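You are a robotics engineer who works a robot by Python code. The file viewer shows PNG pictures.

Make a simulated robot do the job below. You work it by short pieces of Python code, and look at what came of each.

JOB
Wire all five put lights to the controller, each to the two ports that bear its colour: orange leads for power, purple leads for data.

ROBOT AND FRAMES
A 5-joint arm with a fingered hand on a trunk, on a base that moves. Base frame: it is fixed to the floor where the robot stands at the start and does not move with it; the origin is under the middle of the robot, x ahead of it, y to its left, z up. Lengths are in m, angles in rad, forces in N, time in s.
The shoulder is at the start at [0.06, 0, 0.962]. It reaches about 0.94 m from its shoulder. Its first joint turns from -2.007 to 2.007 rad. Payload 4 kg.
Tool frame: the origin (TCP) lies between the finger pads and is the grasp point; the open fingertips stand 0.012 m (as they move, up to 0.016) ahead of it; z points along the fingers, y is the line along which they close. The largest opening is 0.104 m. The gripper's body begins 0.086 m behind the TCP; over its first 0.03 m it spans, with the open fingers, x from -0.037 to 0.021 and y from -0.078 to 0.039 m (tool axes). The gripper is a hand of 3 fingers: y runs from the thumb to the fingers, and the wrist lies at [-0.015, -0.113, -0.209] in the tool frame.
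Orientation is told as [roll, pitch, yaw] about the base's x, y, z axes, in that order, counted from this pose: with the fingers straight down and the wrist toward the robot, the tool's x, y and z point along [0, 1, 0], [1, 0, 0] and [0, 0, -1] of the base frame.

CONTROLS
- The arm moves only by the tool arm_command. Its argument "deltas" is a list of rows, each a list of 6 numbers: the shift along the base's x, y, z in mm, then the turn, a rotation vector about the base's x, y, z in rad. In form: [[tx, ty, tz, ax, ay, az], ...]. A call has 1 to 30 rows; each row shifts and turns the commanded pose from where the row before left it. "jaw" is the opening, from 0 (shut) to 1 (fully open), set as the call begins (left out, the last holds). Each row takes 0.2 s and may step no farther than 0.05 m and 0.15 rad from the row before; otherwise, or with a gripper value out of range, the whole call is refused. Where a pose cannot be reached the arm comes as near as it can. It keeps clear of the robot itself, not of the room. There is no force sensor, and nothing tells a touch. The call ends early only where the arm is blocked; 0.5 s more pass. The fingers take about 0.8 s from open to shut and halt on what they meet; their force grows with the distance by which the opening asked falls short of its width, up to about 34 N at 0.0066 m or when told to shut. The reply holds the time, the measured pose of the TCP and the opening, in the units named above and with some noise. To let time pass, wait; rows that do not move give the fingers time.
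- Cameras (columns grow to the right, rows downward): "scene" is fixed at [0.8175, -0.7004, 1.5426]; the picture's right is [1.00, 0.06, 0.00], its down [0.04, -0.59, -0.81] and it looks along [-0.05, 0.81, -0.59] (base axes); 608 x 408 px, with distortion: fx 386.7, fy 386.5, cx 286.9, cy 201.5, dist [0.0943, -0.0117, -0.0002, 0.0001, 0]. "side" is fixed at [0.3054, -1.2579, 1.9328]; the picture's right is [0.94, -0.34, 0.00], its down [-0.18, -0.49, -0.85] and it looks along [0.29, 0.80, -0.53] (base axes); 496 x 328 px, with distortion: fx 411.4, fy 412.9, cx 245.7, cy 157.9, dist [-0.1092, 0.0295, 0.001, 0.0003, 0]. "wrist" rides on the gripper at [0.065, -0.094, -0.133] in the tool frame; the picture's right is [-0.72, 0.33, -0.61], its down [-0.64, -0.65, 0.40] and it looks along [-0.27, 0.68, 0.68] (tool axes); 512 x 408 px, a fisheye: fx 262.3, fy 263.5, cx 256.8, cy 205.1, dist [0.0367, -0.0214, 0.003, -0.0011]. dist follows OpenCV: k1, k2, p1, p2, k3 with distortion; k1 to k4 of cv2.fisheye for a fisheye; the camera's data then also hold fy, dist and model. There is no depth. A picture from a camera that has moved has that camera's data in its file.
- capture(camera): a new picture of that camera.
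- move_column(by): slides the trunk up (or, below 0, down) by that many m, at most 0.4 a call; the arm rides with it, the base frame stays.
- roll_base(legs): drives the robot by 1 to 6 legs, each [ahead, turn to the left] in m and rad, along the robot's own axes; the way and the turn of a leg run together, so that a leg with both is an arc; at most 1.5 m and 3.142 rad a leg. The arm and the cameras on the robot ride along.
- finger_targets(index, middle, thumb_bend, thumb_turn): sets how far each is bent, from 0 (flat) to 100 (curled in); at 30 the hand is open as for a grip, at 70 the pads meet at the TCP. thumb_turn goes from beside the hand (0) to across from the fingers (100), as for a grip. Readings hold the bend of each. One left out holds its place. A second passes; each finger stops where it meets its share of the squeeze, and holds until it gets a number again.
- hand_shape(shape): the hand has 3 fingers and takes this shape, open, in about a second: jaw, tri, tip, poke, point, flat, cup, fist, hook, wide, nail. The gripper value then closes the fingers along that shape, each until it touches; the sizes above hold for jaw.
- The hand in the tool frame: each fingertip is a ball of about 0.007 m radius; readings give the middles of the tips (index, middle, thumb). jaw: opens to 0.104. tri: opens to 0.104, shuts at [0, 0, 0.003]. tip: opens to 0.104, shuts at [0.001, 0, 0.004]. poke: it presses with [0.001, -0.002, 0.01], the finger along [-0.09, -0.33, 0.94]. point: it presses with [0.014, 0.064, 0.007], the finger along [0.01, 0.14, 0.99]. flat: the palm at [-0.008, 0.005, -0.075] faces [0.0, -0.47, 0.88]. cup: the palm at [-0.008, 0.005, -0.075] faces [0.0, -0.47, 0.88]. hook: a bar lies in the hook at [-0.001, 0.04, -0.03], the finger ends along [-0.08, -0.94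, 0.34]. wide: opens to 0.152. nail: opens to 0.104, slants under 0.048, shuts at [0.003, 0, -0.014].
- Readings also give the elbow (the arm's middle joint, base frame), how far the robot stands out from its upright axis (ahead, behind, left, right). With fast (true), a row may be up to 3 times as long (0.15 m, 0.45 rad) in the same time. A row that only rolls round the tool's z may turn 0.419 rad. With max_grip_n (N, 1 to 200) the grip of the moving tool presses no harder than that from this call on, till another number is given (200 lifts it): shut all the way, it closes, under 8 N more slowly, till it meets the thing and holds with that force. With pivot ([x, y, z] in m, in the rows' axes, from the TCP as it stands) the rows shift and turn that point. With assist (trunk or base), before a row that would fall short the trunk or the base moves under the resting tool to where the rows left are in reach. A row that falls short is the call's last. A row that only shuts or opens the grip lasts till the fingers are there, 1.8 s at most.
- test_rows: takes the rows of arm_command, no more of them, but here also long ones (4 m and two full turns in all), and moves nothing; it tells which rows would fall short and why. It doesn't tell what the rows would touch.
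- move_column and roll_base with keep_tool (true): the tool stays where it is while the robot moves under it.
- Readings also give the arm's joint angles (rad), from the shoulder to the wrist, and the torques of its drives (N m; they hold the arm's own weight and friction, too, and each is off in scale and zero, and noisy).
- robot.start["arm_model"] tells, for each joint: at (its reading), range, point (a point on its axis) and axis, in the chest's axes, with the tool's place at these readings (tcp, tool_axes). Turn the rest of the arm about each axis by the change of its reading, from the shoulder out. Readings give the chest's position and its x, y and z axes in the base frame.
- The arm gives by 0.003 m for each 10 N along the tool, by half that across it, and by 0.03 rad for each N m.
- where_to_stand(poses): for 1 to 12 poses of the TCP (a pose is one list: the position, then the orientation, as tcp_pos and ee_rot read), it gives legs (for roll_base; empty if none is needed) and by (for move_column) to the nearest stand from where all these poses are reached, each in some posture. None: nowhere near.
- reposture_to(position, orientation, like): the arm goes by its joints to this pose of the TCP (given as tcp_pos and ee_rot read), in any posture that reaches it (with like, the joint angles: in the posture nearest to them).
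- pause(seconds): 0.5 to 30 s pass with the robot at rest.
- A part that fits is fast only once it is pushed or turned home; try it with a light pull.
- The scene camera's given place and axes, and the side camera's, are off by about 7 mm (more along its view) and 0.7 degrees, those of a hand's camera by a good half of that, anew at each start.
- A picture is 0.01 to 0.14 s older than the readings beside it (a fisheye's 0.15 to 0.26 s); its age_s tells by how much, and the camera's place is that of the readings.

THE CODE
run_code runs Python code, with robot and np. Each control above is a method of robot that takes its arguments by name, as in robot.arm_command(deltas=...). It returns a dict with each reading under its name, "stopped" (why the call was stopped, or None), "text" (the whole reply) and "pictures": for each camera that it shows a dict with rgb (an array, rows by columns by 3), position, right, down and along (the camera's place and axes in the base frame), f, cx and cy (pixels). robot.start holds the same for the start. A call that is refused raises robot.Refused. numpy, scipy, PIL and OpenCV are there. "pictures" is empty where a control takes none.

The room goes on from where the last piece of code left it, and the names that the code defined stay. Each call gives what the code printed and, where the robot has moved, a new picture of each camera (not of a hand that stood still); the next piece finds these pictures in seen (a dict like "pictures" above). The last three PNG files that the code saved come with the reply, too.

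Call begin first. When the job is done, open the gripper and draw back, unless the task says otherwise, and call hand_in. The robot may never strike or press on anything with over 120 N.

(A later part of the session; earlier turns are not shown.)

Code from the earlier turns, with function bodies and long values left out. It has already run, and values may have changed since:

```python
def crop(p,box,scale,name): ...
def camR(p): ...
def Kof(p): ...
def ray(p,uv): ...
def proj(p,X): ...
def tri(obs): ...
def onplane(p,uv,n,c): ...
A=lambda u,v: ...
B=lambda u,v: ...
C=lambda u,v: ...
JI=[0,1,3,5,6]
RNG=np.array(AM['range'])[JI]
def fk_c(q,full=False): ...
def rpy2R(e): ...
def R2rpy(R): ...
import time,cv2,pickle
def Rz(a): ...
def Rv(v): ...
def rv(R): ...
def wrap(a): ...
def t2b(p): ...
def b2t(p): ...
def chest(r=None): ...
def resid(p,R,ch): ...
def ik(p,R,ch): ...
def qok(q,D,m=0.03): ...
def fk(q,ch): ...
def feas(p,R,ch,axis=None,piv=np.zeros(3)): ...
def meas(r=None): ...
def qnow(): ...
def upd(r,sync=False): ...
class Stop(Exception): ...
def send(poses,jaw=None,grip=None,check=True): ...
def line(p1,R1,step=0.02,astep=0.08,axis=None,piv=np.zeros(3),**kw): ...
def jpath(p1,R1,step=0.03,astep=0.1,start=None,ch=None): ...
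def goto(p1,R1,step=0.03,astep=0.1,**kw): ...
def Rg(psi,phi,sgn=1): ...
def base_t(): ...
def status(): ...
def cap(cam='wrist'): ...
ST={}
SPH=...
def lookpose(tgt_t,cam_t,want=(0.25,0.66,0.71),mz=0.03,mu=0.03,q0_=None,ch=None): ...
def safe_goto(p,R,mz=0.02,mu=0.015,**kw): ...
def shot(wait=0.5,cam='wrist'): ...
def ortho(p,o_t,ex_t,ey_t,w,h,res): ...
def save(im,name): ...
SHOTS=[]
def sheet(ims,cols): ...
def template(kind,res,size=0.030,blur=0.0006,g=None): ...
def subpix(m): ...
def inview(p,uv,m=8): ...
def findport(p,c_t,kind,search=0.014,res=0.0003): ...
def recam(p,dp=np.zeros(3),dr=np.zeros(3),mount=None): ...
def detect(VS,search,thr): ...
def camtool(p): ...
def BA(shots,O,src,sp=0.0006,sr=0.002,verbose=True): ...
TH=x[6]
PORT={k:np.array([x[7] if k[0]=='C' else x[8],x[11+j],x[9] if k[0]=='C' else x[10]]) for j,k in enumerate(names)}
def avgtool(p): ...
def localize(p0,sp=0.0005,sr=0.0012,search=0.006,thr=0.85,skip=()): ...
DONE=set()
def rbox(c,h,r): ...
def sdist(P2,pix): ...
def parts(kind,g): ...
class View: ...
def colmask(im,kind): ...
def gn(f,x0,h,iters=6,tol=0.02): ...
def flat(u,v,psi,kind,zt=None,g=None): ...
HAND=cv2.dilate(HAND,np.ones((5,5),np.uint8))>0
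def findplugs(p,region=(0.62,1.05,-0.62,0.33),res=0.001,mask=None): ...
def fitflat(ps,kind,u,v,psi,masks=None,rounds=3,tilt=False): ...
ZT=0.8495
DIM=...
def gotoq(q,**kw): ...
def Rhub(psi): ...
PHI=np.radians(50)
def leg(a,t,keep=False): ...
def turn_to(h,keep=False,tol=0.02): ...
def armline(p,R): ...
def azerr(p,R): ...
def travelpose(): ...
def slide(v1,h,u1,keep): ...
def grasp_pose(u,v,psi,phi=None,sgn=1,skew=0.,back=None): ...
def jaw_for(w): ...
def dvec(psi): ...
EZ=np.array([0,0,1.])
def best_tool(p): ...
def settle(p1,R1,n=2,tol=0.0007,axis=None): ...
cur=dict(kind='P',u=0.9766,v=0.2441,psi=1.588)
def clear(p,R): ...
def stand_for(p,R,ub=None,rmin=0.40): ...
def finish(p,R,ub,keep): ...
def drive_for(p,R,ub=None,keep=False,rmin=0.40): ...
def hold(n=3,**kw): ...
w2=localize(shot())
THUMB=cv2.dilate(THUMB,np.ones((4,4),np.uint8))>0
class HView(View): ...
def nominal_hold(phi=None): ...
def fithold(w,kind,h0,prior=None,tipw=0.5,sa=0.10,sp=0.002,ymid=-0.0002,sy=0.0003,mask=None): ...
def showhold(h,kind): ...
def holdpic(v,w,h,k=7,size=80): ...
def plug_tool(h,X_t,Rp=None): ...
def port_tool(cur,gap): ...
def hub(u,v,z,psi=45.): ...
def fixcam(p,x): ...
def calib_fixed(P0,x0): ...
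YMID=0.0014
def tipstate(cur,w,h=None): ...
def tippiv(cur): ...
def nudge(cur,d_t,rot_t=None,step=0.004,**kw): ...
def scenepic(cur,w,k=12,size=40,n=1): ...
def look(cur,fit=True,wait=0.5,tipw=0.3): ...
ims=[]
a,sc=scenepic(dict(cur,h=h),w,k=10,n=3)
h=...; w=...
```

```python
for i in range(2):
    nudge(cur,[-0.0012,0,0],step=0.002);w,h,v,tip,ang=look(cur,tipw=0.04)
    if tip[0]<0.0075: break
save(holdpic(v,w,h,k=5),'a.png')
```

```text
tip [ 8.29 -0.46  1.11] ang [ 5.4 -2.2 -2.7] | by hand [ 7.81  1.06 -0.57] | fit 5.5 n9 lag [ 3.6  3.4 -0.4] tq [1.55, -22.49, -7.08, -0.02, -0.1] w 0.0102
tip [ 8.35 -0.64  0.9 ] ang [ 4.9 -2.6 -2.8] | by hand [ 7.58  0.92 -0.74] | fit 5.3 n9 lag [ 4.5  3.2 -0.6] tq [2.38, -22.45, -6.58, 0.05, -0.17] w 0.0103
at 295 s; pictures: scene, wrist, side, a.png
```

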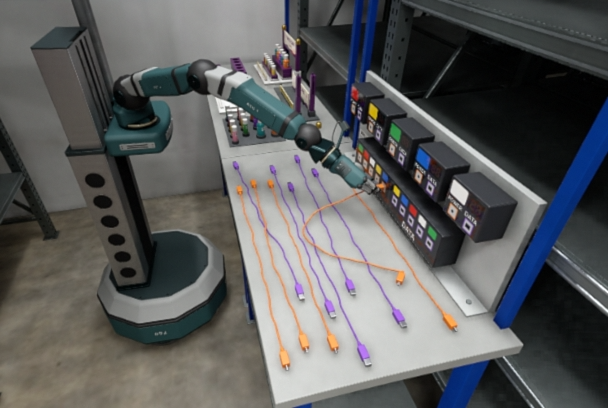

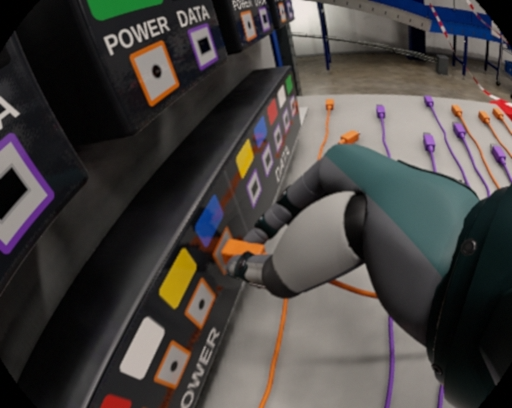

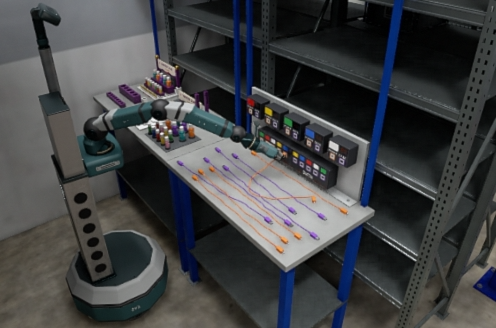

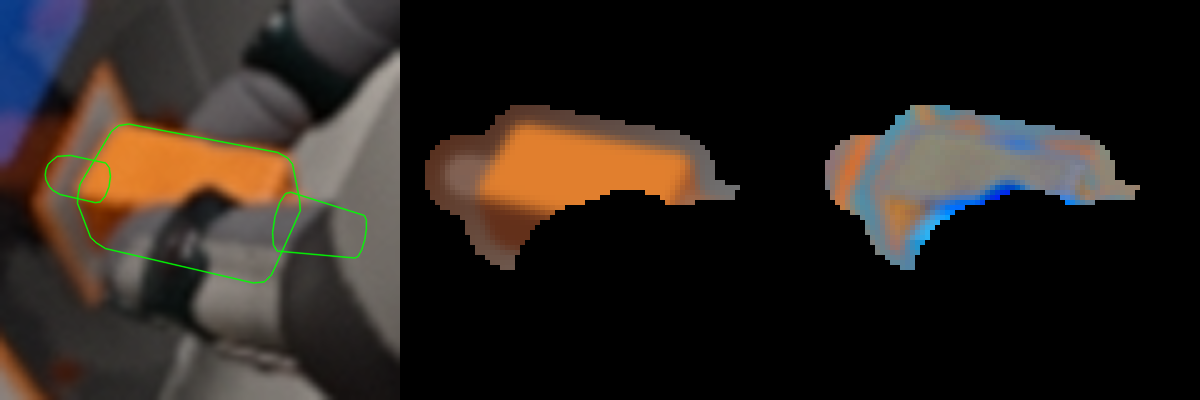

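```python
nudge(cur,[0.010,0,0],step=0.002);look(cur,tipw=0.04)
nudge(cur,[-0.005,0,0],step=0.002);look(cur,tipw=0.04)
hold(2,jaw=jaw_for(0.025));w=localize(shot(),skip=(cur['port'],));a=w['rgb'][205:295,195:285]
pc,Rc=ST['cmd'];line(pc+t2b([-0.012,0,0.022]),Rc,step=0.006);line(pc+t2b([-0.055,0,0.035]),Rc,step=0.012)
DONE.add(cur['port'])
lib=r'''
def seated(w,port,mask=None):
    """6-degree fit of a plug that sits in a port; shoulder offset from the port in mm and angles"""
    kind=port[-1];X0=t2b(PORT[port]);R0_=Rz(TH)
    wp=lambda x:(X0+R0_@x[:3],R0_@Rv(x[3:]));x=np.zeros(6)
    for k,(mg,sg) in enumerate([(7,1.8),(4,1.1),(4,1.05)]):
        v=HView(w,kind,*wp(x),margin=mg,mask=HAND if mask is None else mask).setup(*wp(x),tipw=0.04);v.sig=sg
        if k: v.reweight(*wp(x),c=18.)
        x,r,H=gn(lambda x:np.r_[v.res(*wp(x)),50*x/[0.005,0.0002,0.0002,0.3,0.1,0.1]],x,[3e-5]*3+[1e-3]*3,iters=8)
    print(port,'shoulder off mm',(x[:3]*1000).round(2),'deg',np.degrees(x[3:]).round(1),'fit %.1f'%np.sqrt(np.mean(r[:-6]**2)))
    return x,v.picture(*wp(x),k=5,size=90)
'''
open('lib16.py','w').write(lib);exec(lib)
w=localize(shot());x,b=seated(w,cur['port'])
save(np.hstack([cv2.resize(a,None,fx=5,fy=5,interpolation=cv2.INTER_CUBIC),b]),'a.png')
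```

```text
tip [ 8.37 -0.5   1.03] ang [ 2.6 -1.9 -0.9] | by hand [9.76 0.25 0.29] | fit 4.5 n9 lag [-3.3  2.6  0.5] tq [-5.97, -23.67, -8.82, -1.4, 0.05] w 0.0103
tip [ 8.35 -0.47  1.  ] ang [ 2.5 -1.9 -1.5] | by hand [9.15 0.53 0.2 ] | fit 4.7 n9 lag [1.1 2.9 0.3] tq [-2.78, -23.21, -8.2, -0.77, -0.03] w 0.0103
Cb_P shoulder off mm [-0.72 -0.09  0.07] deg [ 5.5 -0.2 -1.5] fit 4.4
at 303 s; pictures: scene, wrist, side, a.png
```

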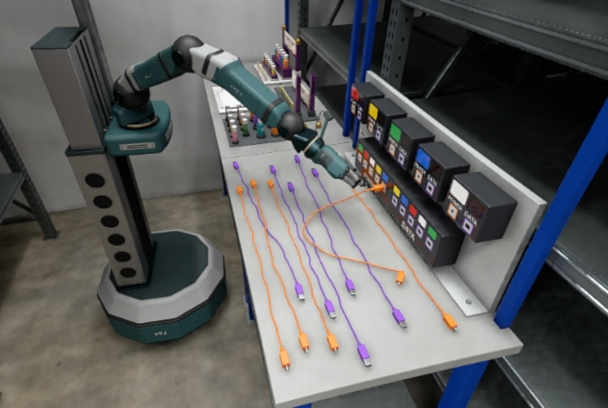

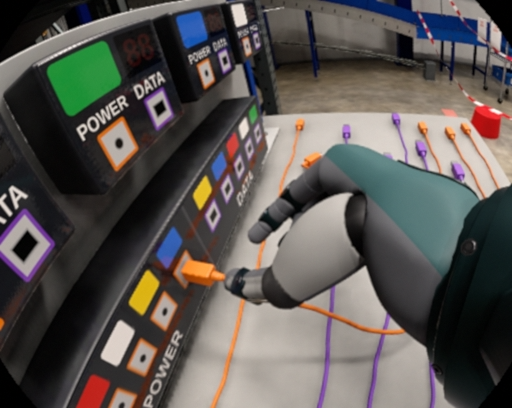

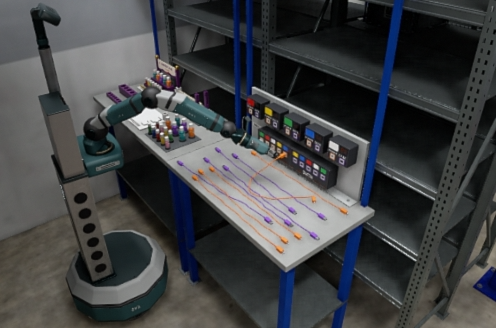

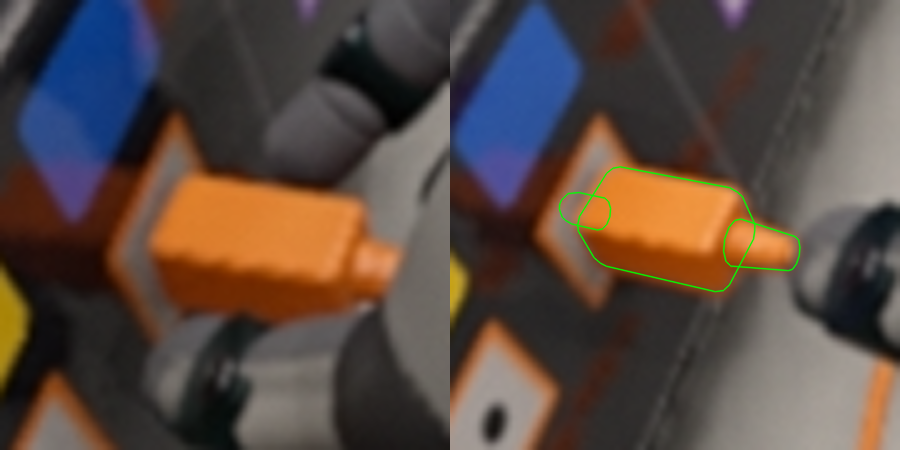

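```python
lib=r'''
ZTIP=0.0097;PIN=np.array([0.0005,0.0003,0.0036]);BIAS={'P':np.array([0,-0.00025,0.00085]),'D':np.array([0,-0.00025,0.00085])}
def survey(u,v,hgt=0.24,back=0.08):
    c,Rc=chest();sh=b2t(c);d=np.array([u,v])-sh[:2];d/=np.linalg.norm(d)
    p,R=lookpose([u,v,ZT],[u-back*d[0],v-back*d[1],ZT+hgt],want=(0.35,0.66,0.66),mz=0.07,mu=0.04,q0_=np.clip(qnow(),RNG[:,0]+0.1,RNG[:,1]-0.1))
    safe_goto(p,R,mz=0.03,mu=0.008);w=localize(shot());SHOTS.pop();return w
def plugs_in(w,near=None,rad=0.06):
    out,o=findplugs(w);res=[]
    for kind,u,v,psi,a in out:
        if u>1.045 or (near is not None and np.hypot(u-near[0],v-near[1])>rad): continue
        try: x,e,vs,(X,Rp)=fitflat([w],kind,u,v,psi)
        except Exception as ex: print('fit failed',kind,u,v);continue
        print(kind,'u %.4f v %.4f psi %.1f fit %.1f'%(x[0],x[1],np.degrees(wrap(x[2])),e));res.append(dict(kind=kind,u=x[0],v=x[1],psi=wrap(x[2]),e=e))
    return res
def approach(cur,phi=None,sgn=1,skew=0.,wide=0.025,drive=True,mu=0.004):
    phi=PHI if phi is None else phi;kind=cur['kind']
    p,R=grasp_pose(cur['u'],cur['v'],cur['psi'],phi,sgn,skew)
    if drive: drive_for(p,R)
    off=-0.04*dvec(cur['psi']+skew)+0.025*EZ if (sgn>0 and phi>0.5) else -R[:,0]*(0.04 if sgn<0 else 0.02)+0.045*EZ
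    if sgn<0 or phi<=0.5: off[2]=max(off[2],0.04)
    ph,Rh=feas(p+off,R,chest())
    safe_goto(ph+0.06*EZ,Rh,jaw=jaw_for(wide),mu=mu);line(ph,Rh,step=0.015)
    w=localize(shot());SHOTS.pop()
    x,e,vs,(X,Rp)=fitflat([w],kind,cur['u'],cur['v'],cur['psi'],rounds=3)
    print('hover fit',x.round(4),'psi %.1f'%np.degrees(x[2]),'e %.1f'%e,'moved mm',((x[:2]-[cur['u'],cur['v']])*1000).round(1))
    cur.update(u=x[0],v=x[1],psi=x[2],phi=phi,sgn=sgn,skew=skew,e=e,lag=w['tool2'][0]-ST['cmd'][0])
    return vs[0].picture(X,Rp,k=3,size=150)
def grasp(cur,lift=0.05,grip=25):
    p,R=grasp_pose(cur['u'],cur['v'],cur['psi'],cur['phi'],cur['sgn'],cur['skew']);ch=chest()
    p1,R1=feas(p,R,ch,axis=R[:,1],piv=PIN);dphi=rv(R1@R.T);n=np.linalg.norm(dphi);lim=np.radians(3 if cur['phi']>0.5 else 10)
    if n>lim:
        R1=Rv(dphi*lim/n)@R;p1=p+R@PIN-R1@PIN;p1,R2=feas(p1,R1,ch,axis=EZ,piv=PIN);yaw=np.degrees(np.linalg.norm(rv(R2@R1.T)));R1=R2
        print('yaw left over %.1f'%yaw)
        if yaw>6: raise Stop('stand is off')
    p,R=p1,R1
    if clear(p,R)[1]<0.002: raise Stop('no room %s'%(clear(p,R),))
    lag=cur['lag']*[1,1,0]*0.7
    line(p-lag+0.016*EZ,R,step=0.012);line(p-lag+0.003*EZ,R,step=0.005)
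    w=localize(shot());SHOTS.pop();e=w['tool2'][0]-p;pc,Rc=ST['cmd']
    line(pc-e*[0.7,0.7,1],Rc,step=0.002);e2=meas()[0]-p
    print('before closing: off mm',(b2t(e)*1000).round(1),(b2t(e2)*1000).round(1),'w',ST['r']['gripper_width'],'tq',[ST['r']['joint torques'][i] for i in JI])
    X,Rp=flat(cur['u'],cur['v'],cur['psi'],cur['kind']);h0=(R.T@(X-p),R.T@Rp)
    hold(3,jaw=0.0,grip=grip);pc,Rc=ST['cmd'];line(pc+lift*EZ,Rc,step=0.008)
    w=localize(shot());SHOTS.pop();cur['h']=h0;cur['near']=False
    print('held width',ST['r']['gripper_width'])
    if ST['r']['gripper_width']<0.006: raise Stop('nothing held')
    if cur['sgn']>0 and abs(cur['skew'])<0.1 and cur['phi']>0.5:
        h,e,v,sd=fithold(w,cur['kind'],h0,ymid=YMID,sy=0.0001);cur['h']=h;print('hold',showhold(h,cur['kind']),'fit %.1f'%e)
        return holdpic(v,w,h,k=5,size=90)[:,:450]
    return cv2.resize(w['rgb'][205:295,195:285],None,fx=5,fy=5,interpolation=cv2.INTER_CUBIC)
def pushforce(cur):
    c,Rc=chest();sh=b2t(c+Rc@[0.06,0,0]);return -(ST['r']['joint torques'][0]-TQ0)/(sh[1]-PORT[cur['port']][1])
TQ0=0.0
def align(cur,first=True):
    kind=cur['kind'];cur['near']=False
    if first:
        p,R=port_tool(cur,0.035);safe_goto(p+t2b([-0.03,0,0.02]),R,step=0.02,astep=0.07,mu=0.008);line(*port_tool(cur,0.022),step=0.01)
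    w,h,v,tip,ang=look(cur);cur['h']=h
    nudge(cur,np.array([-0.010,0,0])+BIAS[kind]-tip,-np.radians(ang))
    w,h,v,tip,ang=look(cur);cur['h']=h;pic=holdpic(v,w,h,k=5,size=90)[:,:450];print('hold',showhold(h,kind))
    cur['near']=True;goal=np.array([-0.003,0,0])+BIAS[kind]
    for i in range(5):
        nudge(cur,(goal-tip)*([1,1,1] if i==0 else [0.8,0.9,0.9]),-np.radians(ang) if (i==0 and np.abs(ang).max()>1.5) else None)
        w,_,v,tip,ang=look(cur,fit=False)
        if np.abs((tip-goal)[1:]).max()<0.00035: break
    return pic
def push(cur,fmax=21.):
    kind=cur['kind'];T=DIM[kind]['T'];ok=False;pics=[];last=None
    for i in range(22):
        nudge(cur,[0.002 if last is None or last<T-0.0012 else 0.0015,0,0],step=0.002)
        w,h,v,tip,ang=look(cur,tipw=0.04);F=pushforce(cur);pics.append(holdpic(v,w,h,k=5,size=90)[:,:450])
        if tip[0]>T-0.0014 and F>13 and last is not None and tip[0]-last<0.0005: ok=True;break
        if F>fmax or np.abs(ang[1:]).max()>9: break
        last=tip[0]
    print('push ends: ok',ok,'force %.1f'%F);cur['ok']=ok;return pics
def toforce(cur,F1,n=5,tol=1.2):
    for i in range(n):
        F=pushforce(cur)
        if abs(F-F1)<tol: break
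        nudge(cur,[np.clip((F1-F)*0.00062,-0.006,0.006),0,0],step=0.002)
    return pushforce(cur)
def pulltest(cur):
    F=toforce(cur,-3.2,n=6,tol=0.9);w,h,v,tip,ang=look(cur,tipw=0.04);print('pull %.1f N'%F)
    ok=F<-2.2 and tip[0]>DIM[cur['kind']]['T']-0.0018
    if ok: toforce(cur,9,n=3,tol=2);toforce(cur,1.5,n=3)
    return ok
def letgo(cur):
    hold(2,jaw=jaw_for(0.025));pc,Rc=ST['cmd']
    line(pc+t2b([-0.012,0,0.022]),Rc,step=0.006);line(pc+t2b([-0.055,0,0.035]),Rc,step=0.012)
    DONE.add(cur['port']);w=localize(shot());SHOTS.pop();x,b=seated(w,cur['port']);return b
'''
open('lib17.py','w').write(lib);exec(lib)
SPH[3]=[0,0.022,-0.07,0.026];SPH[2]=[-0.012,0.031,-0.03,0.013]
pc,Rc=ST['cmd'];line(pc+t2b([-0.06,0,0.05]),Rc)
w=survey(0.9,0.14);P=plugs_in(w)
save(ortho(w,[0.84,0.05,ZT+0.006],[0,-1,0],[-1,0,0],0.55,0.45,0.0006),'a.png')
```

```text
look q [0.5856 0.4224 1.7479 1.1263 1.1414] cam [0.8326 0.178  1.0989] dist 0.261 dir [0.4162 0.6528 0.633 ] clear [0.07  0.123]
P u 0.7658 v 0.1033 psi 90.2 fit 3.2
P u 0.7131 v 0.1176 psi 89.6 fit 3.6
D u 0.9225 v 0.1288 psi 90.7 fit 3.0
D u 0.8896 v 0.2292 psi 87.2 fit 3.7
D u 0.8243 v 0.0680 psi 88.7 fit 3.6
D u 0.7910 v 0.1835 psi 88.9 fit 4.1
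at 308 s; pictures: scene, wrist, side, a.png
```

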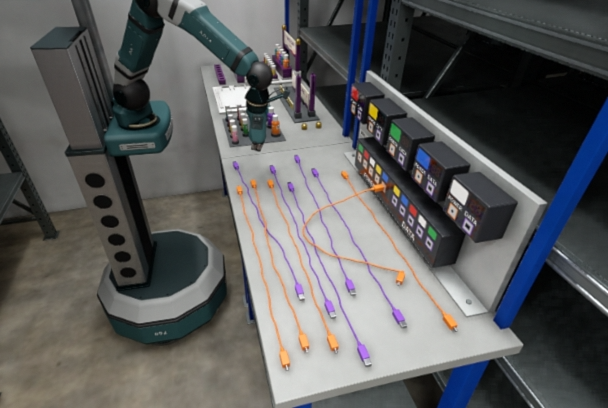

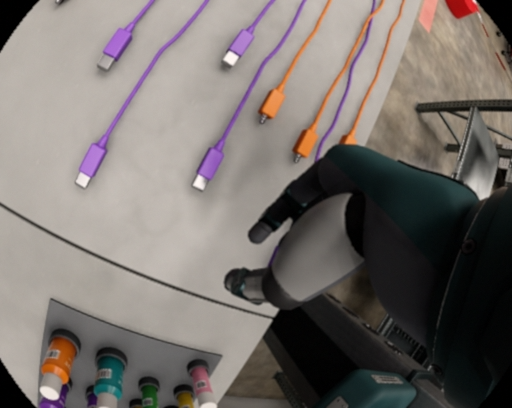

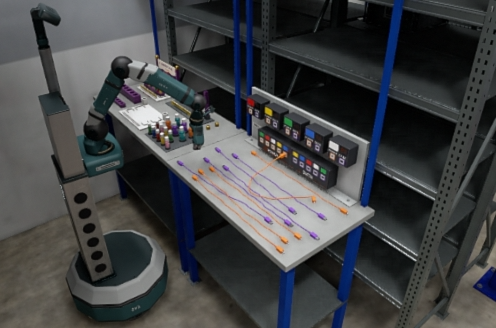

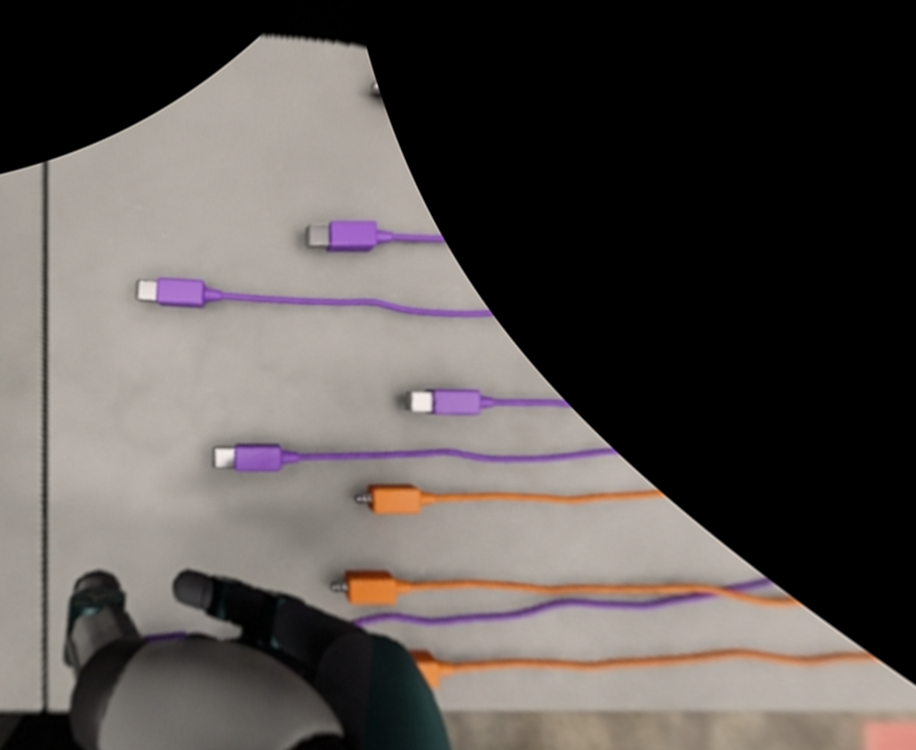

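```python
cur=dict(kind='P',u=1.012,v=0.092,psi=np.radians(90))
a=approach(cur,skew=np.radians(-25),wide=0.030)
p,R=grasp_pose(cur['u'],cur['v'],cur['psi'],cur['phi'],1,cur['skew']);print(clear(p,R))
save(a,'a.png')
```

```text
stand [ 0.2945 -0.2156 -0.0381] wanted 0.290 -0.215 az err deg 0.19
hover fit [1.0139 0.0944 1.592 ] psi 91.2 e 4.1 moved mm [1.9 2.4]
(np.float64(0.0007026503442524312), np.float64(0.011783159590443083))
at 332 s; pictures: scene, wrist, side, a.png
```

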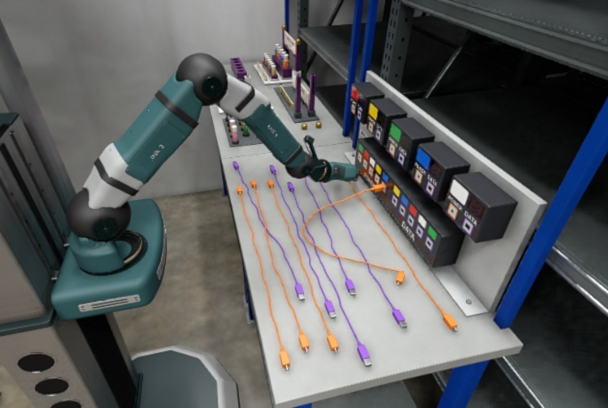

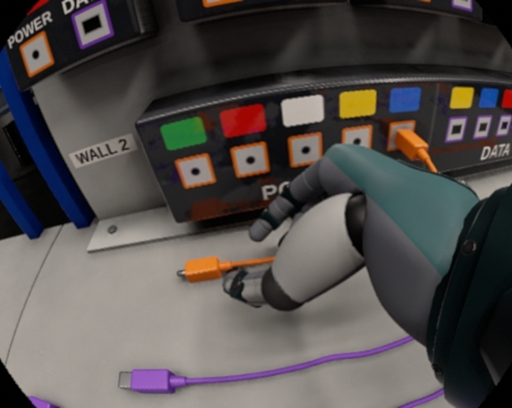

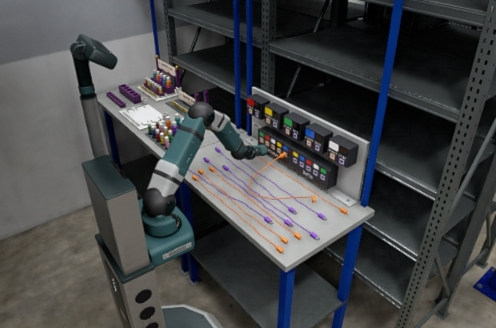

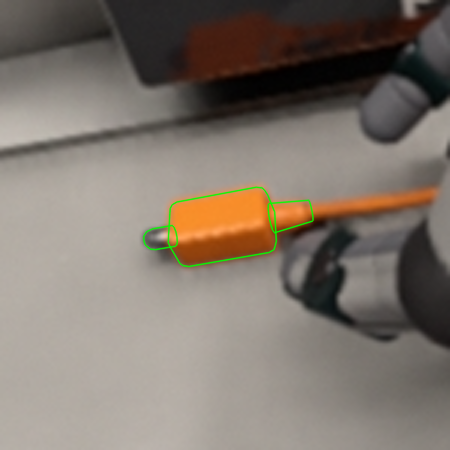

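```python
a=grasp(cur,lift=0.008,grip=15)
pc,Rc=ST['cmd'];line(pc+t2b([-0.048,-0.018,0]),Rc,step=0.008);pc,Rc=ST['cmd'];line(pc-0.007*EZ,Rc,step=0.004)
hold(3,jaw=jaw_for(0.030));pc,Rc=ST['cmd'];line(pc+0.03*EZ,Rc,step=0.008);line(pc+0.05*EZ-0.05*dvec(1.2),Rc)
w=localize(shot());P=plugs_in(w,(0.965,0.075));save(a,'a.png')
```

```text
before closing: off mm [0.9 0.9 2.6] [0.6 0.6 0.7] w 0.0309 tq [-0.11, -19.45, -6.34, -0.89, -0.04]
held width 0.0137
P u 0.9683 v 0.0765 psi 81.7 fit 4.4
at 345 s; pictures: scene, wrist, side, a.png
```

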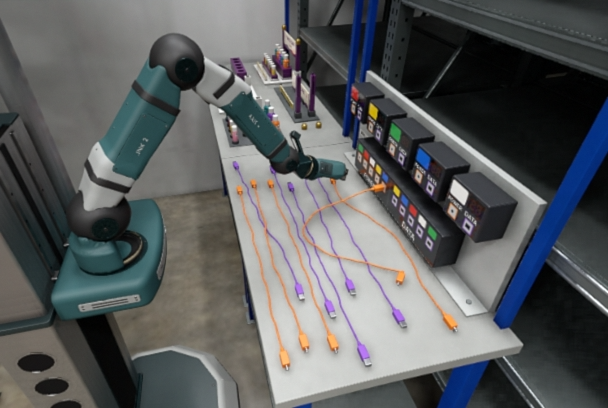

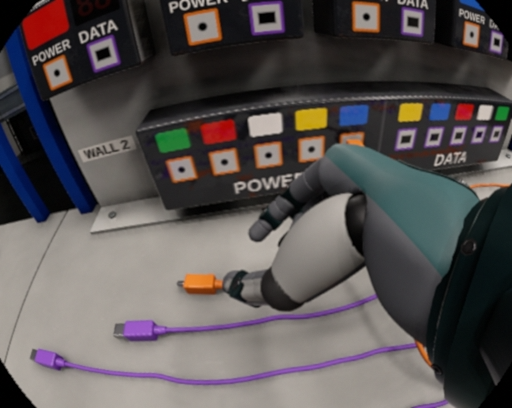

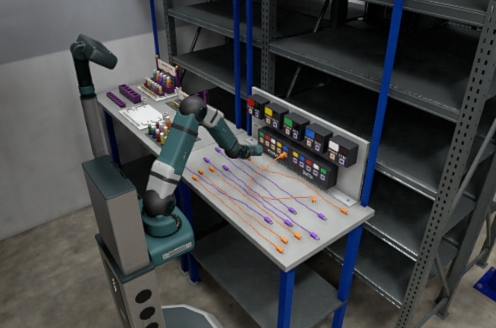

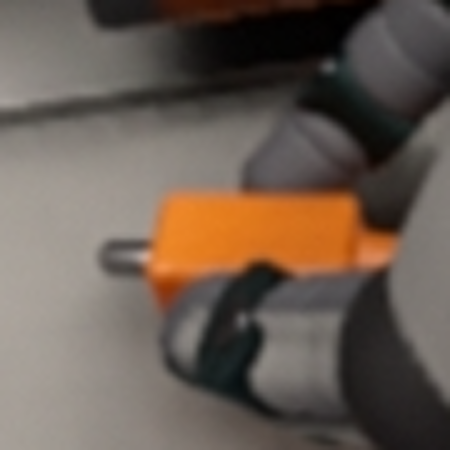

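```python
cur=dict(P[0]);cur['port']='Cy_P';LANE=0.29
a=approach(cur);b=grasp(cur)
save(np.hstack([a,b]),'a.png');print(stand_for(*port_tool(cur,0)))
```

```text
stand [ 0.2918 -0.4542 -0.0301] wanted 0.290 -0.458 az err deg -0.09
hover fit [0.9687 0.0762 1.4135] psi 81.0 e 3.5 moved mm [ 0.4 -0.3]
before closing: off mm [1.  0.3 2.4] [-0.6 -0.1 -0.3] w 0.0224 tq [0.0, -22.0, -6.81, -0.64, -0.06]
held width 0.0108
hold shoulder [ 2.04 -0.98 -2.7 ] tip [10.83 -0.63 -2.8 ] roll,pitch,yaw [-1.4  0.6  2.3] fit 3.8
(np.float64(0.34142446505161766), np.float64(0.5279449786024748))
at 376 s; pictures: scene, wrist, side, a.png
```

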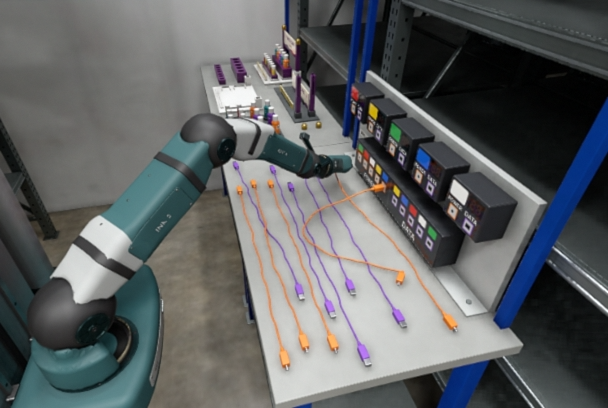

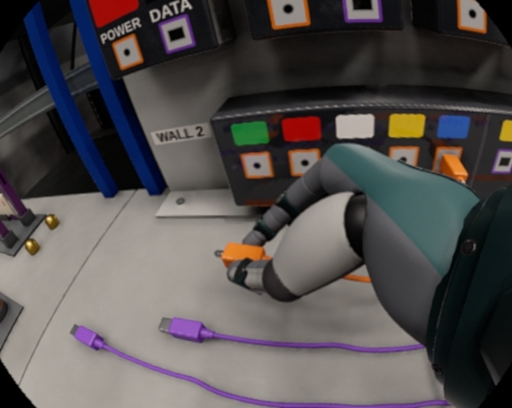

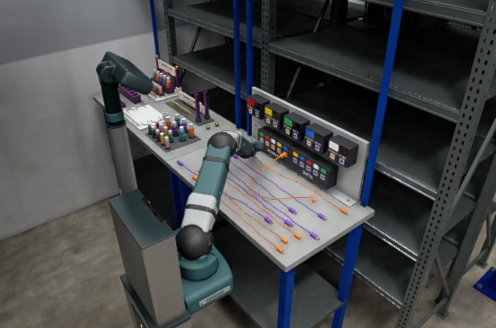

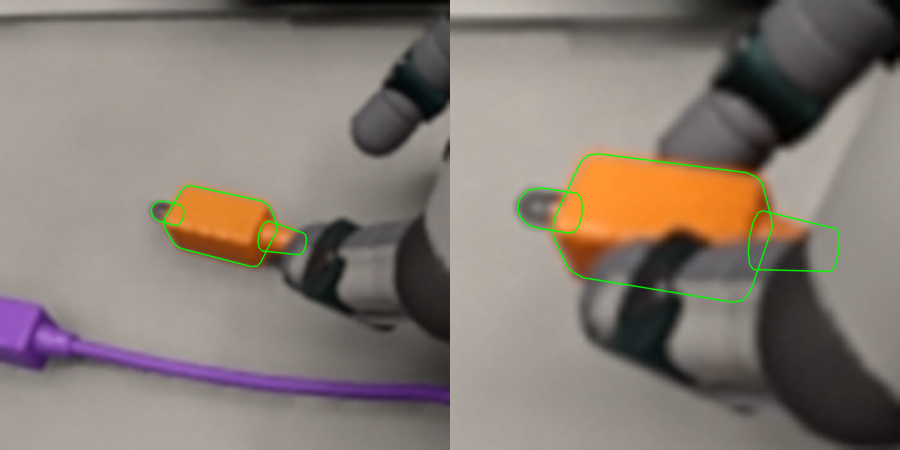

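```python
wB=localize(shot());print(wB['tips'],w2['tips'],ST['r']['bend'])
def cr(w,k=8): return cv2.resize(w['rgb'][215:305,205:300],None,fx=k,fy=k,interpolation=cv2.INTER_CUBIC)
ims=[]
for ww in (w2,wB):
    im=cr(ww);tp,tR=ww['tool2']
    for t_ in ww['tips'][[0,2]]:
        uv=(proj(ww,tp+tR@t_)-[205,215]+.5)*8;cv2.circle(im,tuple(uv.astype(int)),int(8*0.0075/0.175*262),(0,255,0),1)
    ims.append(im)
save(np.hstack(ims),'a.png')
def shift(a,b,box,k=4):
    x0,y0,x1,y1=box;g=lambda im:cv2.cvtColor(im,cv2.COLOR_RGB2GRAY).astype(np.float32)
    x,y,v=subpix(cv2.matchTemplate(g(b)[y0-8:y1+8,x0-8:x1+8],g(a)[y0:y1,x0:x1],cv2.TM_CCOEFF_NORMED));return x-8,y-8,v
print('thumb',shift(w2['rgb'],wB['rgb'],(234,260,264,280)),'index',shift(w2['rgb'],wB['rgb'],(250,212,280,236)))
tp,tR=wB['tool2'];print('px per mm y',(proj(wB,tp+tR@[0,-0.011,0])-proj(wB,tp+tR@[0,-0.012,0])))
```

```text
[[ 0.002   0.0099  0.0035]
 [-0.0079 -0.0028 -0.0576]
 [ 0.0007 -0.0135  0.0034]] [[ 0.001   0.0115  0.0038]
 [-0.0081 -0.0018 -0.0571]
 [ 0.0006 -0.0118  0.002 ]] [67.0, 100.0, 65.0, 100.0]
thumb (np.float32(-1.9941988), np.float32(4.209573), 0.9772152304649353) index (np.float32(-1.3320174), np.float32(3.8327274), 0.7799712419509888)
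px per mm y [ 0.5524 -1.2171]
at 376 s; pictures: scene, wrist, side, a.png
```

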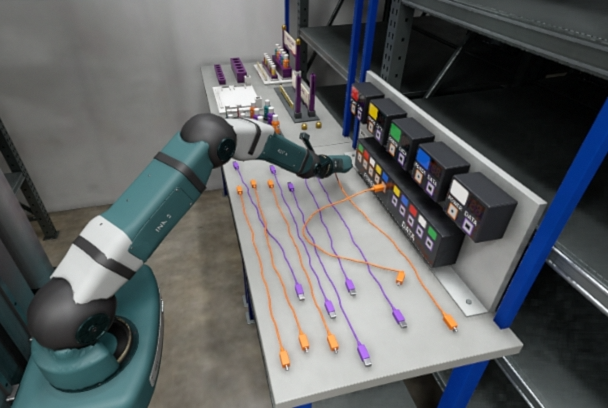

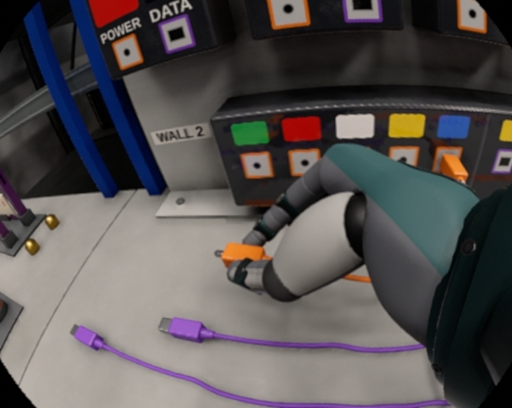

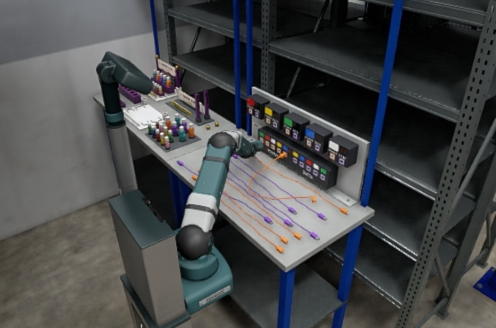

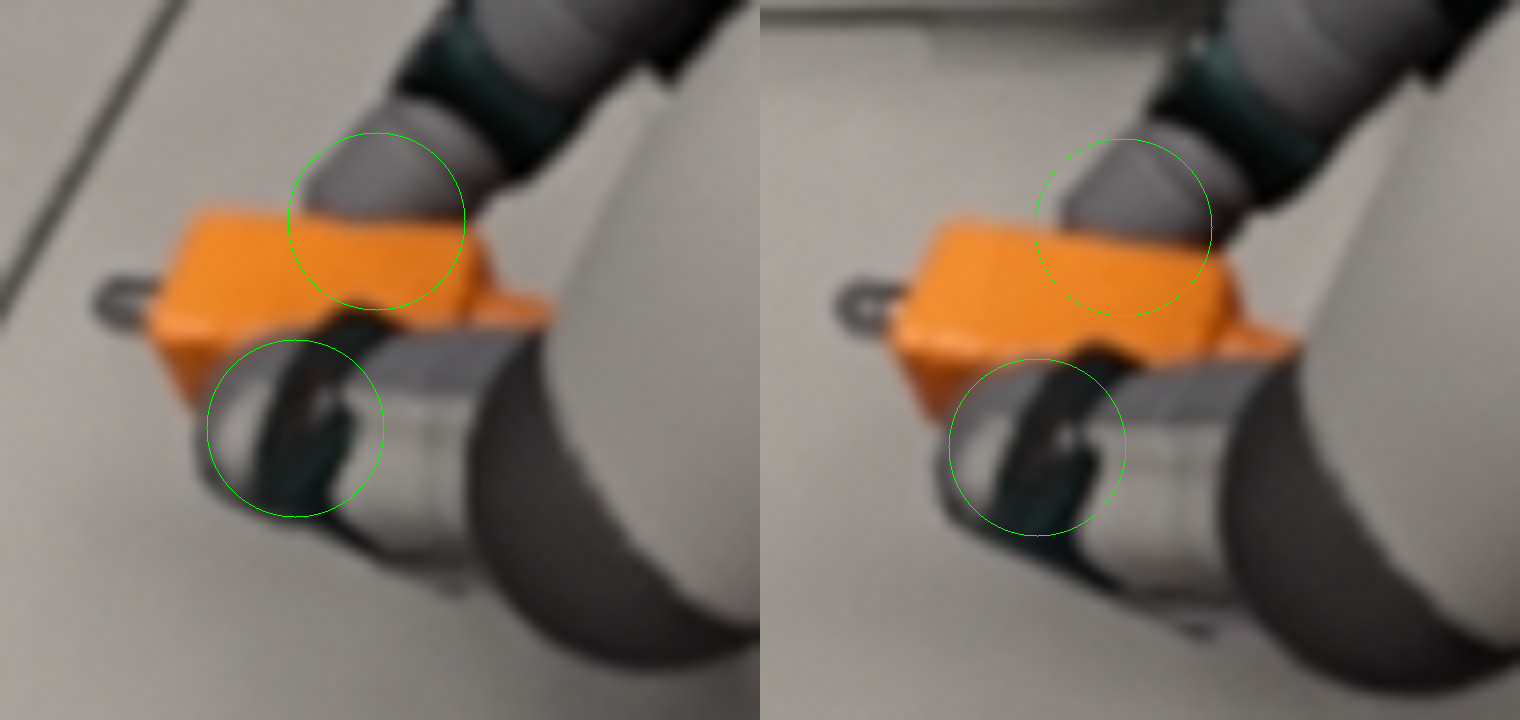

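```python
cands=[p for p in SHOTS if abs(b2t(p['tool'][0])[0]-1.0139)<0.002 and abs(b2t(p['tool'][0])[1]+0.1032)<0.002];print(len(cands));REF=cands[0]['rgb']
lib=r'''
TBOX=(235,261,264,280)
def thumbshift(w):
    x0,y0,x1,y1=TBOX;g=lambda im:cv2.cvtColor(im,cv2.COLOR_RGB2GRAY).astype(np.float32)
    x,y,v=subpix(cv2.matchTemplate(g(w['rgb'])[y0-10:y1+10,x0-10:x1+10],g(REF)[y0:y1,x0:x1],cv2.TM_CCOEFF_NORMED))
    d=np.array([x-10,y-10],float);e=np.array([0.5524,-1.2171]);return d,(d@e)/(e@e)*0.001,v
if '_fithold' not in globals(): _fithold=fithold
def fithold(w,kind,h0,**kw):
    d,dy,v=thumbshift(w);w['thumb']=(d,dy,v)
    if v<0.7: print('thumb match poor %.2f'%v)
    ds=d-thumbshift(w2)[0];kw['ymid']=YMID+dy
    kw['mask']=cv2.warpAffine(THUMB.astype(np.uint8),np.float32([[1,0,ds[0]],[0,1,ds[1]]]),(512,408),flags=cv2.INTER_NEAREST)>0
    return _fithold(w,kind,h0,**kw)
def carry(cur,hu=0.79,hz=0.96,hv=None,psi=45.):
    p,R=port_tool(cur,0.0);ub,v1=stand_for(p,R);v0=base_t()[1]
    hub(hu,(v0+v1)/2 if hv is None else hv,hz,psi);drive_for(p,R,keep=True)
'''
open('lib18.py','w').write(lib);exec(lib)
print(thumbshift(w2),thumbshift(wB))
h,e,v,sd=fithold(wB,'P',cur['h'],sy=0.0001);print(showhold(h,'P'),e);cur['h']=h
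carry(cur);a=align(cur);save(a,'a.png')
```

```text
1
(array([0.0579, 0.5365]), np.float64(-0.0003476181305848486), 0.9590120315551758) (array([-1.9158,  4.8828]), np.float64(-0.003918981503711315), 0.9457489848136902)
shoulder [-0.78  2.21  1.66] tip [8.01 2.17 1.22] roll,pitch,yaw [-0.7  2.9 -0.3] 3.786123093722006
stand [0.3231 0.4526 0.2459] wanted 0.310 0.493 az err deg 1.16
tip [-19.48   1.8    0.05] ang [ 1.  -1.2  3. ] | by hand [-19.94   0.96  -0.84] | fit 3.2 n11 lag [ 2.1  1.  -0.8] tq [-0.33, -23.45, -8.26, -1.02, 0.01] w 0.0116
tip [-10.18  -0.62   2.28] ang [ 4.9 -0.8  2. ] | by hand [-9.74 -1.08  1.64] | fit 4.4 n11 lag [ 2.3  0.1 -0. ] tq [-0.34, -23.92, -8.44, -0.98, 0.0] w 0.0116
hold shoulder [-0.69  3.06  2.93] tip [8.09 3.51 2.69] roll,pitch,yaw [0.5 1.6 2.9]
tip [-2.88 -0.56  1.66] ang [ 6.1 -0.8  1.9] | by hand [-2.88 -0.56  1.66] | fit 0.0 n8 lag [ 2.4 -0.1  0.8] tq [-0.4, -23.82, -8.42, -0.96, 0.01] w 0.0116
tip [-2.6   0.38  0.42] ang [ 6.1 -0.8  1.9] | by hand [-2.6   0.38  0.42] | fit 0.0 n8 lag [2.8 0.5 0.2] tq [-0.35, -23.78, -8.58, -0.97, 0.0] w 0.0116
tip [-3.75 -0.51  0.23] ang [ 6.1 -0.7  1.8] | by hand [-3.75 -0.51  0.23] | fit 0.0 n8 lag [ 2.   0.2 -0.3] tq [-0.38, -23.73, -8.56, -0.98, 0.02] w 0.0116
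tip [-3.38  0.29  1.93] ang [ 6.1 -0.8  1.9] | by hand [-3.38  0.29  1.93] | fit 0.0 n8 lag [1.7 0.8 0.8] tq [-0.37, -23.69, -8.49, -0.96, 0.01] w 0.0116
tip [-2.58 -1.05  0.74] ang [ 6.1 -0.8  1.9] | by hand [-2.58 -1.05  0.74] | fit 0.0 n8 lag [ 2.2 -0.1  0.6] tq [-0.37, -23.98, -8.45, -0.97, 0.01] w 0.0116
at 475 s; pictures: scene, wrist, side, a.png
```

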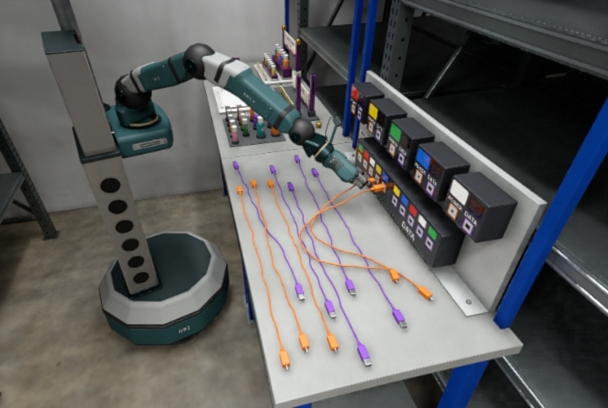

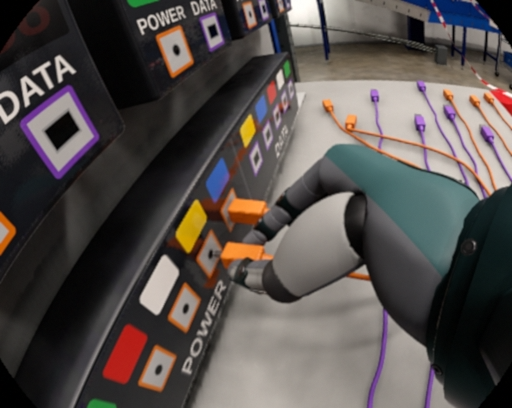

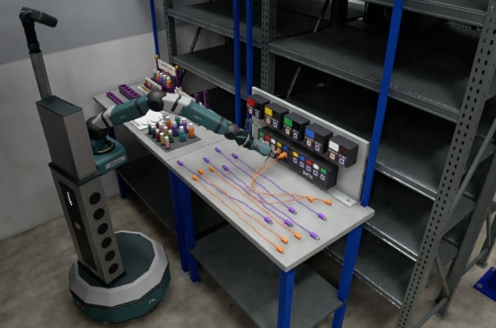

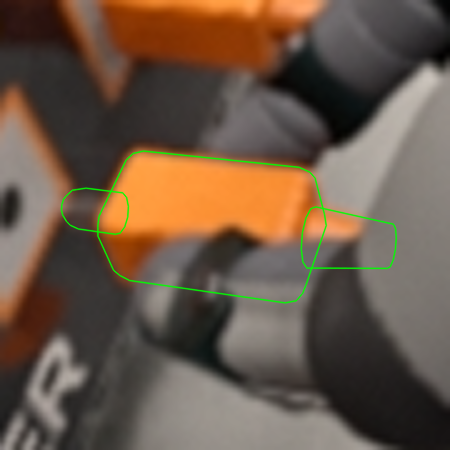

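```python
for i in range(3):
    w,h,v,tip,ang=look(cur);print(w['thumb'],showhold(h,'P'),w['tips'][[0,2]])
a,sc=scenepic(dict(cur,h=h),w,k=12,n=3)
save(np.hstack([holdpic(v,w,h,k=6)[:,:480],a,cv2.resize(REF[215:295,202:282],None,fx=6,fy=6,interpolation=cv2.INTER_CUBIC)]),'a.png')
```

```text
tip [-2.6  -0.94  0.87] ang [ 6.3 -0.7  1.9] | by hand [-2.56 -1.07  0.71] | fit 4.3 n8 lag [ 2.3 -0.1  0.6] tq [-0.38, -23.72, -8.53, -0.97, 0.02] w 0.0116
(array([-1.7468,  5.0884]), np.float64(-0.004006768264783696), 0.9748142957687378) shoulder [-0.73  3.21  3.1 ] tip [8.06 3.66 2.84] roll,pitch,yaw [0.7 1.7 2.9] [[ 0.0011  0.0104  0.0041]
 [ 0.0014 -0.0142  0.0011]]
tip [-2.63 -0.92  0.92] ang [ 6.3 -0.9  1.9] | by hand [-2.57 -1.06  0.68] | fit 4.4 n8 lag [ 2.3 -0.1  0.5] tq [-0.38, -23.83, -8.49, -0.96, 0.01] w 0.0116
(array([-1.7333,  5.0845]), np.float64(-0.003999975784894315), 0.9736974835395813) shoulder [-0.75  3.22  3.14] tip [8.04 3.68 2.91] roll,pitch,yaw [0.8 1.5 3. ] [[ 0.0011  0.0104  0.0041]
 [ 0.0014 -0.0142  0.0011]]
tip [-2.62 -0.93  0.94] ang [ 6.3 -0.9  1.9] | by hand [-2.56 -1.07  0.7 ] | fit 4.3 n8 lag [ 2.3 -0.1  0.5] tq [-0.42, -23.9, -8.55, -0.97, 0.02] w 0.0116
(array([-1.7299,  5.0883]), np.float64(-0.004001514355339213), 0.9739579558372498) shoulder [-0.74  3.22  3.15] tip [8.05 3.68 2.92] roll,pitch,yaw [0.7 1.5 3. ] [[ 0.0011  0.0104  0.0041]
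 [ 0.0014 -0.0142  0.0011]]
at 477 s; pictures: scene, wrist, side, a.png
```

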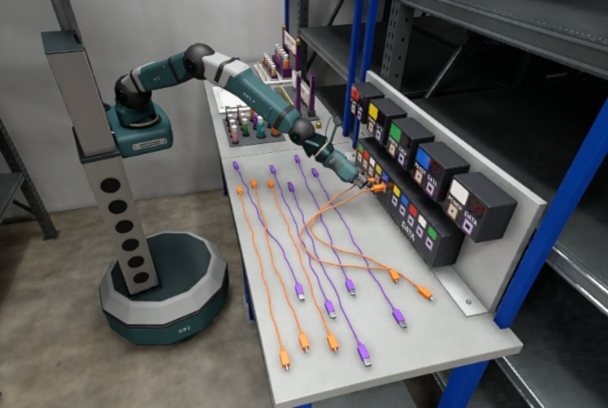

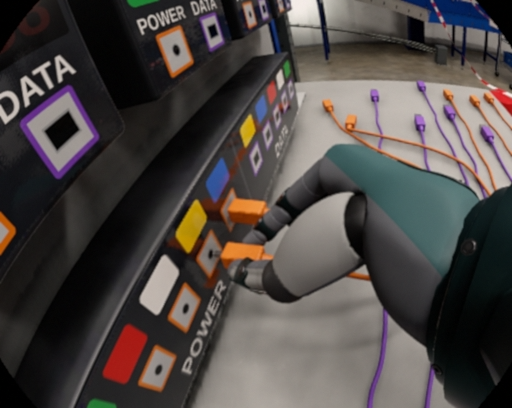

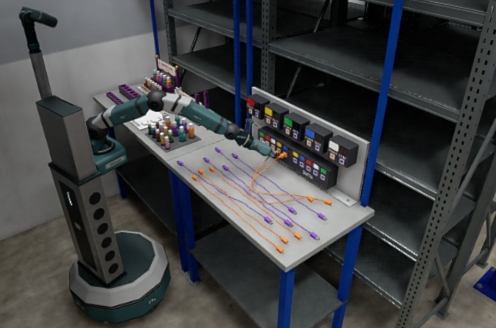

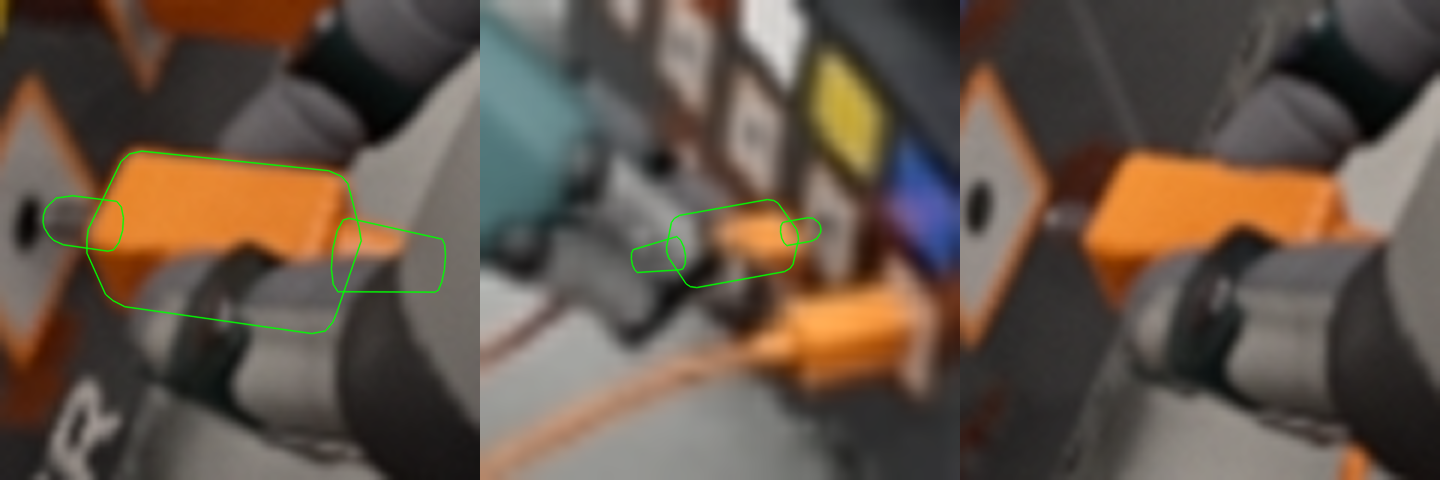

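```python
cur['h']=h;SC_LOG=[(sc,w,h,cur['port'])]
nudge(cur,[0.001,0.0010,0.0006]);look(cur,fit=False)
pics=push(cur);save(sheet([p[100:350,:350] for p in pics],4),'a.png')
```

```text
tip [-1.42  0.18  2.26] ang [ 6.3 -0.9  2. ] | by hand [-1.42  0.18  2.26] | fit 0.0 n8 lag [ 2.5 -0.   1.3] tq [-0.59, -23.79, -8.63, -1.01, 0.01] w 0.0116
tip [0.11 1.43 3.73] ang [ 4.6 -5.8  3.7] | by hand [-0.06  1.23  2.31] | fit 3.8 n7 lag [1.8 1.  1.3] tq [-1.6, -23.41, -9.26, -1.07, 0.04] w 0.0108
tip [1.37 0.84 2.77] ang [ 5.1 -6.9  4.1] | by hand [1.03 1.26 1.71] | fit 3.5 n7 lag [0.9 1.1 0.7] tq [-2.07, -23.6, -8.98, -1.26, 0.07] w 0.0097
tip [1.89 0.94 3.08] ang [ 4.4 -6.7  5.2] | by hand [1.81 1.06 2.45] | fit 3.9 n7 lag [-0.3  0.9  1.5] tq [-3.37, -23.75, -9.17, -1.51, 0.11] w 0.0097
tip [2.02 0.95 3.  ] ang [ 4.  -6.4  5.3] | by hand [2.61 0.95 2.33] | fit 3.6 n7 lag [-1.5  0.7  1.3] tq [-5.74, -23.83, -9.99, -1.75, 0.14] w 0.0097
tip [2.18 1.06 3.05] ang [ 3.6 -5.8  6.1] | by hand [3.35 0.62 2.56] | fit 3.8 n7 lag [-2.8  0.4  1.6] tq [-7.88, -24.08, -10.64, -2.13, 0.2] w 0.0097
tip [3.17 0.96 2.69] ang [ 4.3 -3.2  5.6] | by hand [4.31 0.82 3.42] | fit 3.8 n7 lag [-3.8  0.7  2.5] tq [-9.1, -24.35, -11.17, -2.37, 0.26] w 0.0098
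tip [3.42 0.97 2.51] ang [ 2.9 -2.9  7.1] | by hand [5.9  0.16 4.01] | fit 4.0 n7 lag [-4.2  0.1  3.1] tq [-9.29, -23.46, -10.86, -2.22, 0.19] w 0.0096
tip [3.39 0.89 2.45] ang [ 2.1 -2.1  7.6] | by hand [ 7.07 -0.13  4.49] | fit 4.2 n7 lag [-5.1 -0.2  3.6] tq [-9.89, -23.17, -10.96, -2.4, 0.19] w 0.0095
tip [3.37 1.19 2.47] ang [ 1.1 -2.2  8.7] | by hand [ 8.52 -0.39  4.87] | fit 4.4 n7 lag [-5.6 -0.4  3.9] tq [-10.35, -23.12, -11.35, -2.63, 0.22] w 0.0093
tip [3.37 0.91 2.29] ang [-0.5 -1.2  7.9] | by hand [ 9.57 -0.22  5.15] | fit 4.1 n7 lag [-6.6 -0.3  4.2] tq [-11.3, -23.24, -11.41, -2.66, 0.23] w 0.0093
push ends: ok False force 21.4
at 489 s; pictures: scene, wrist, side, a.png
```

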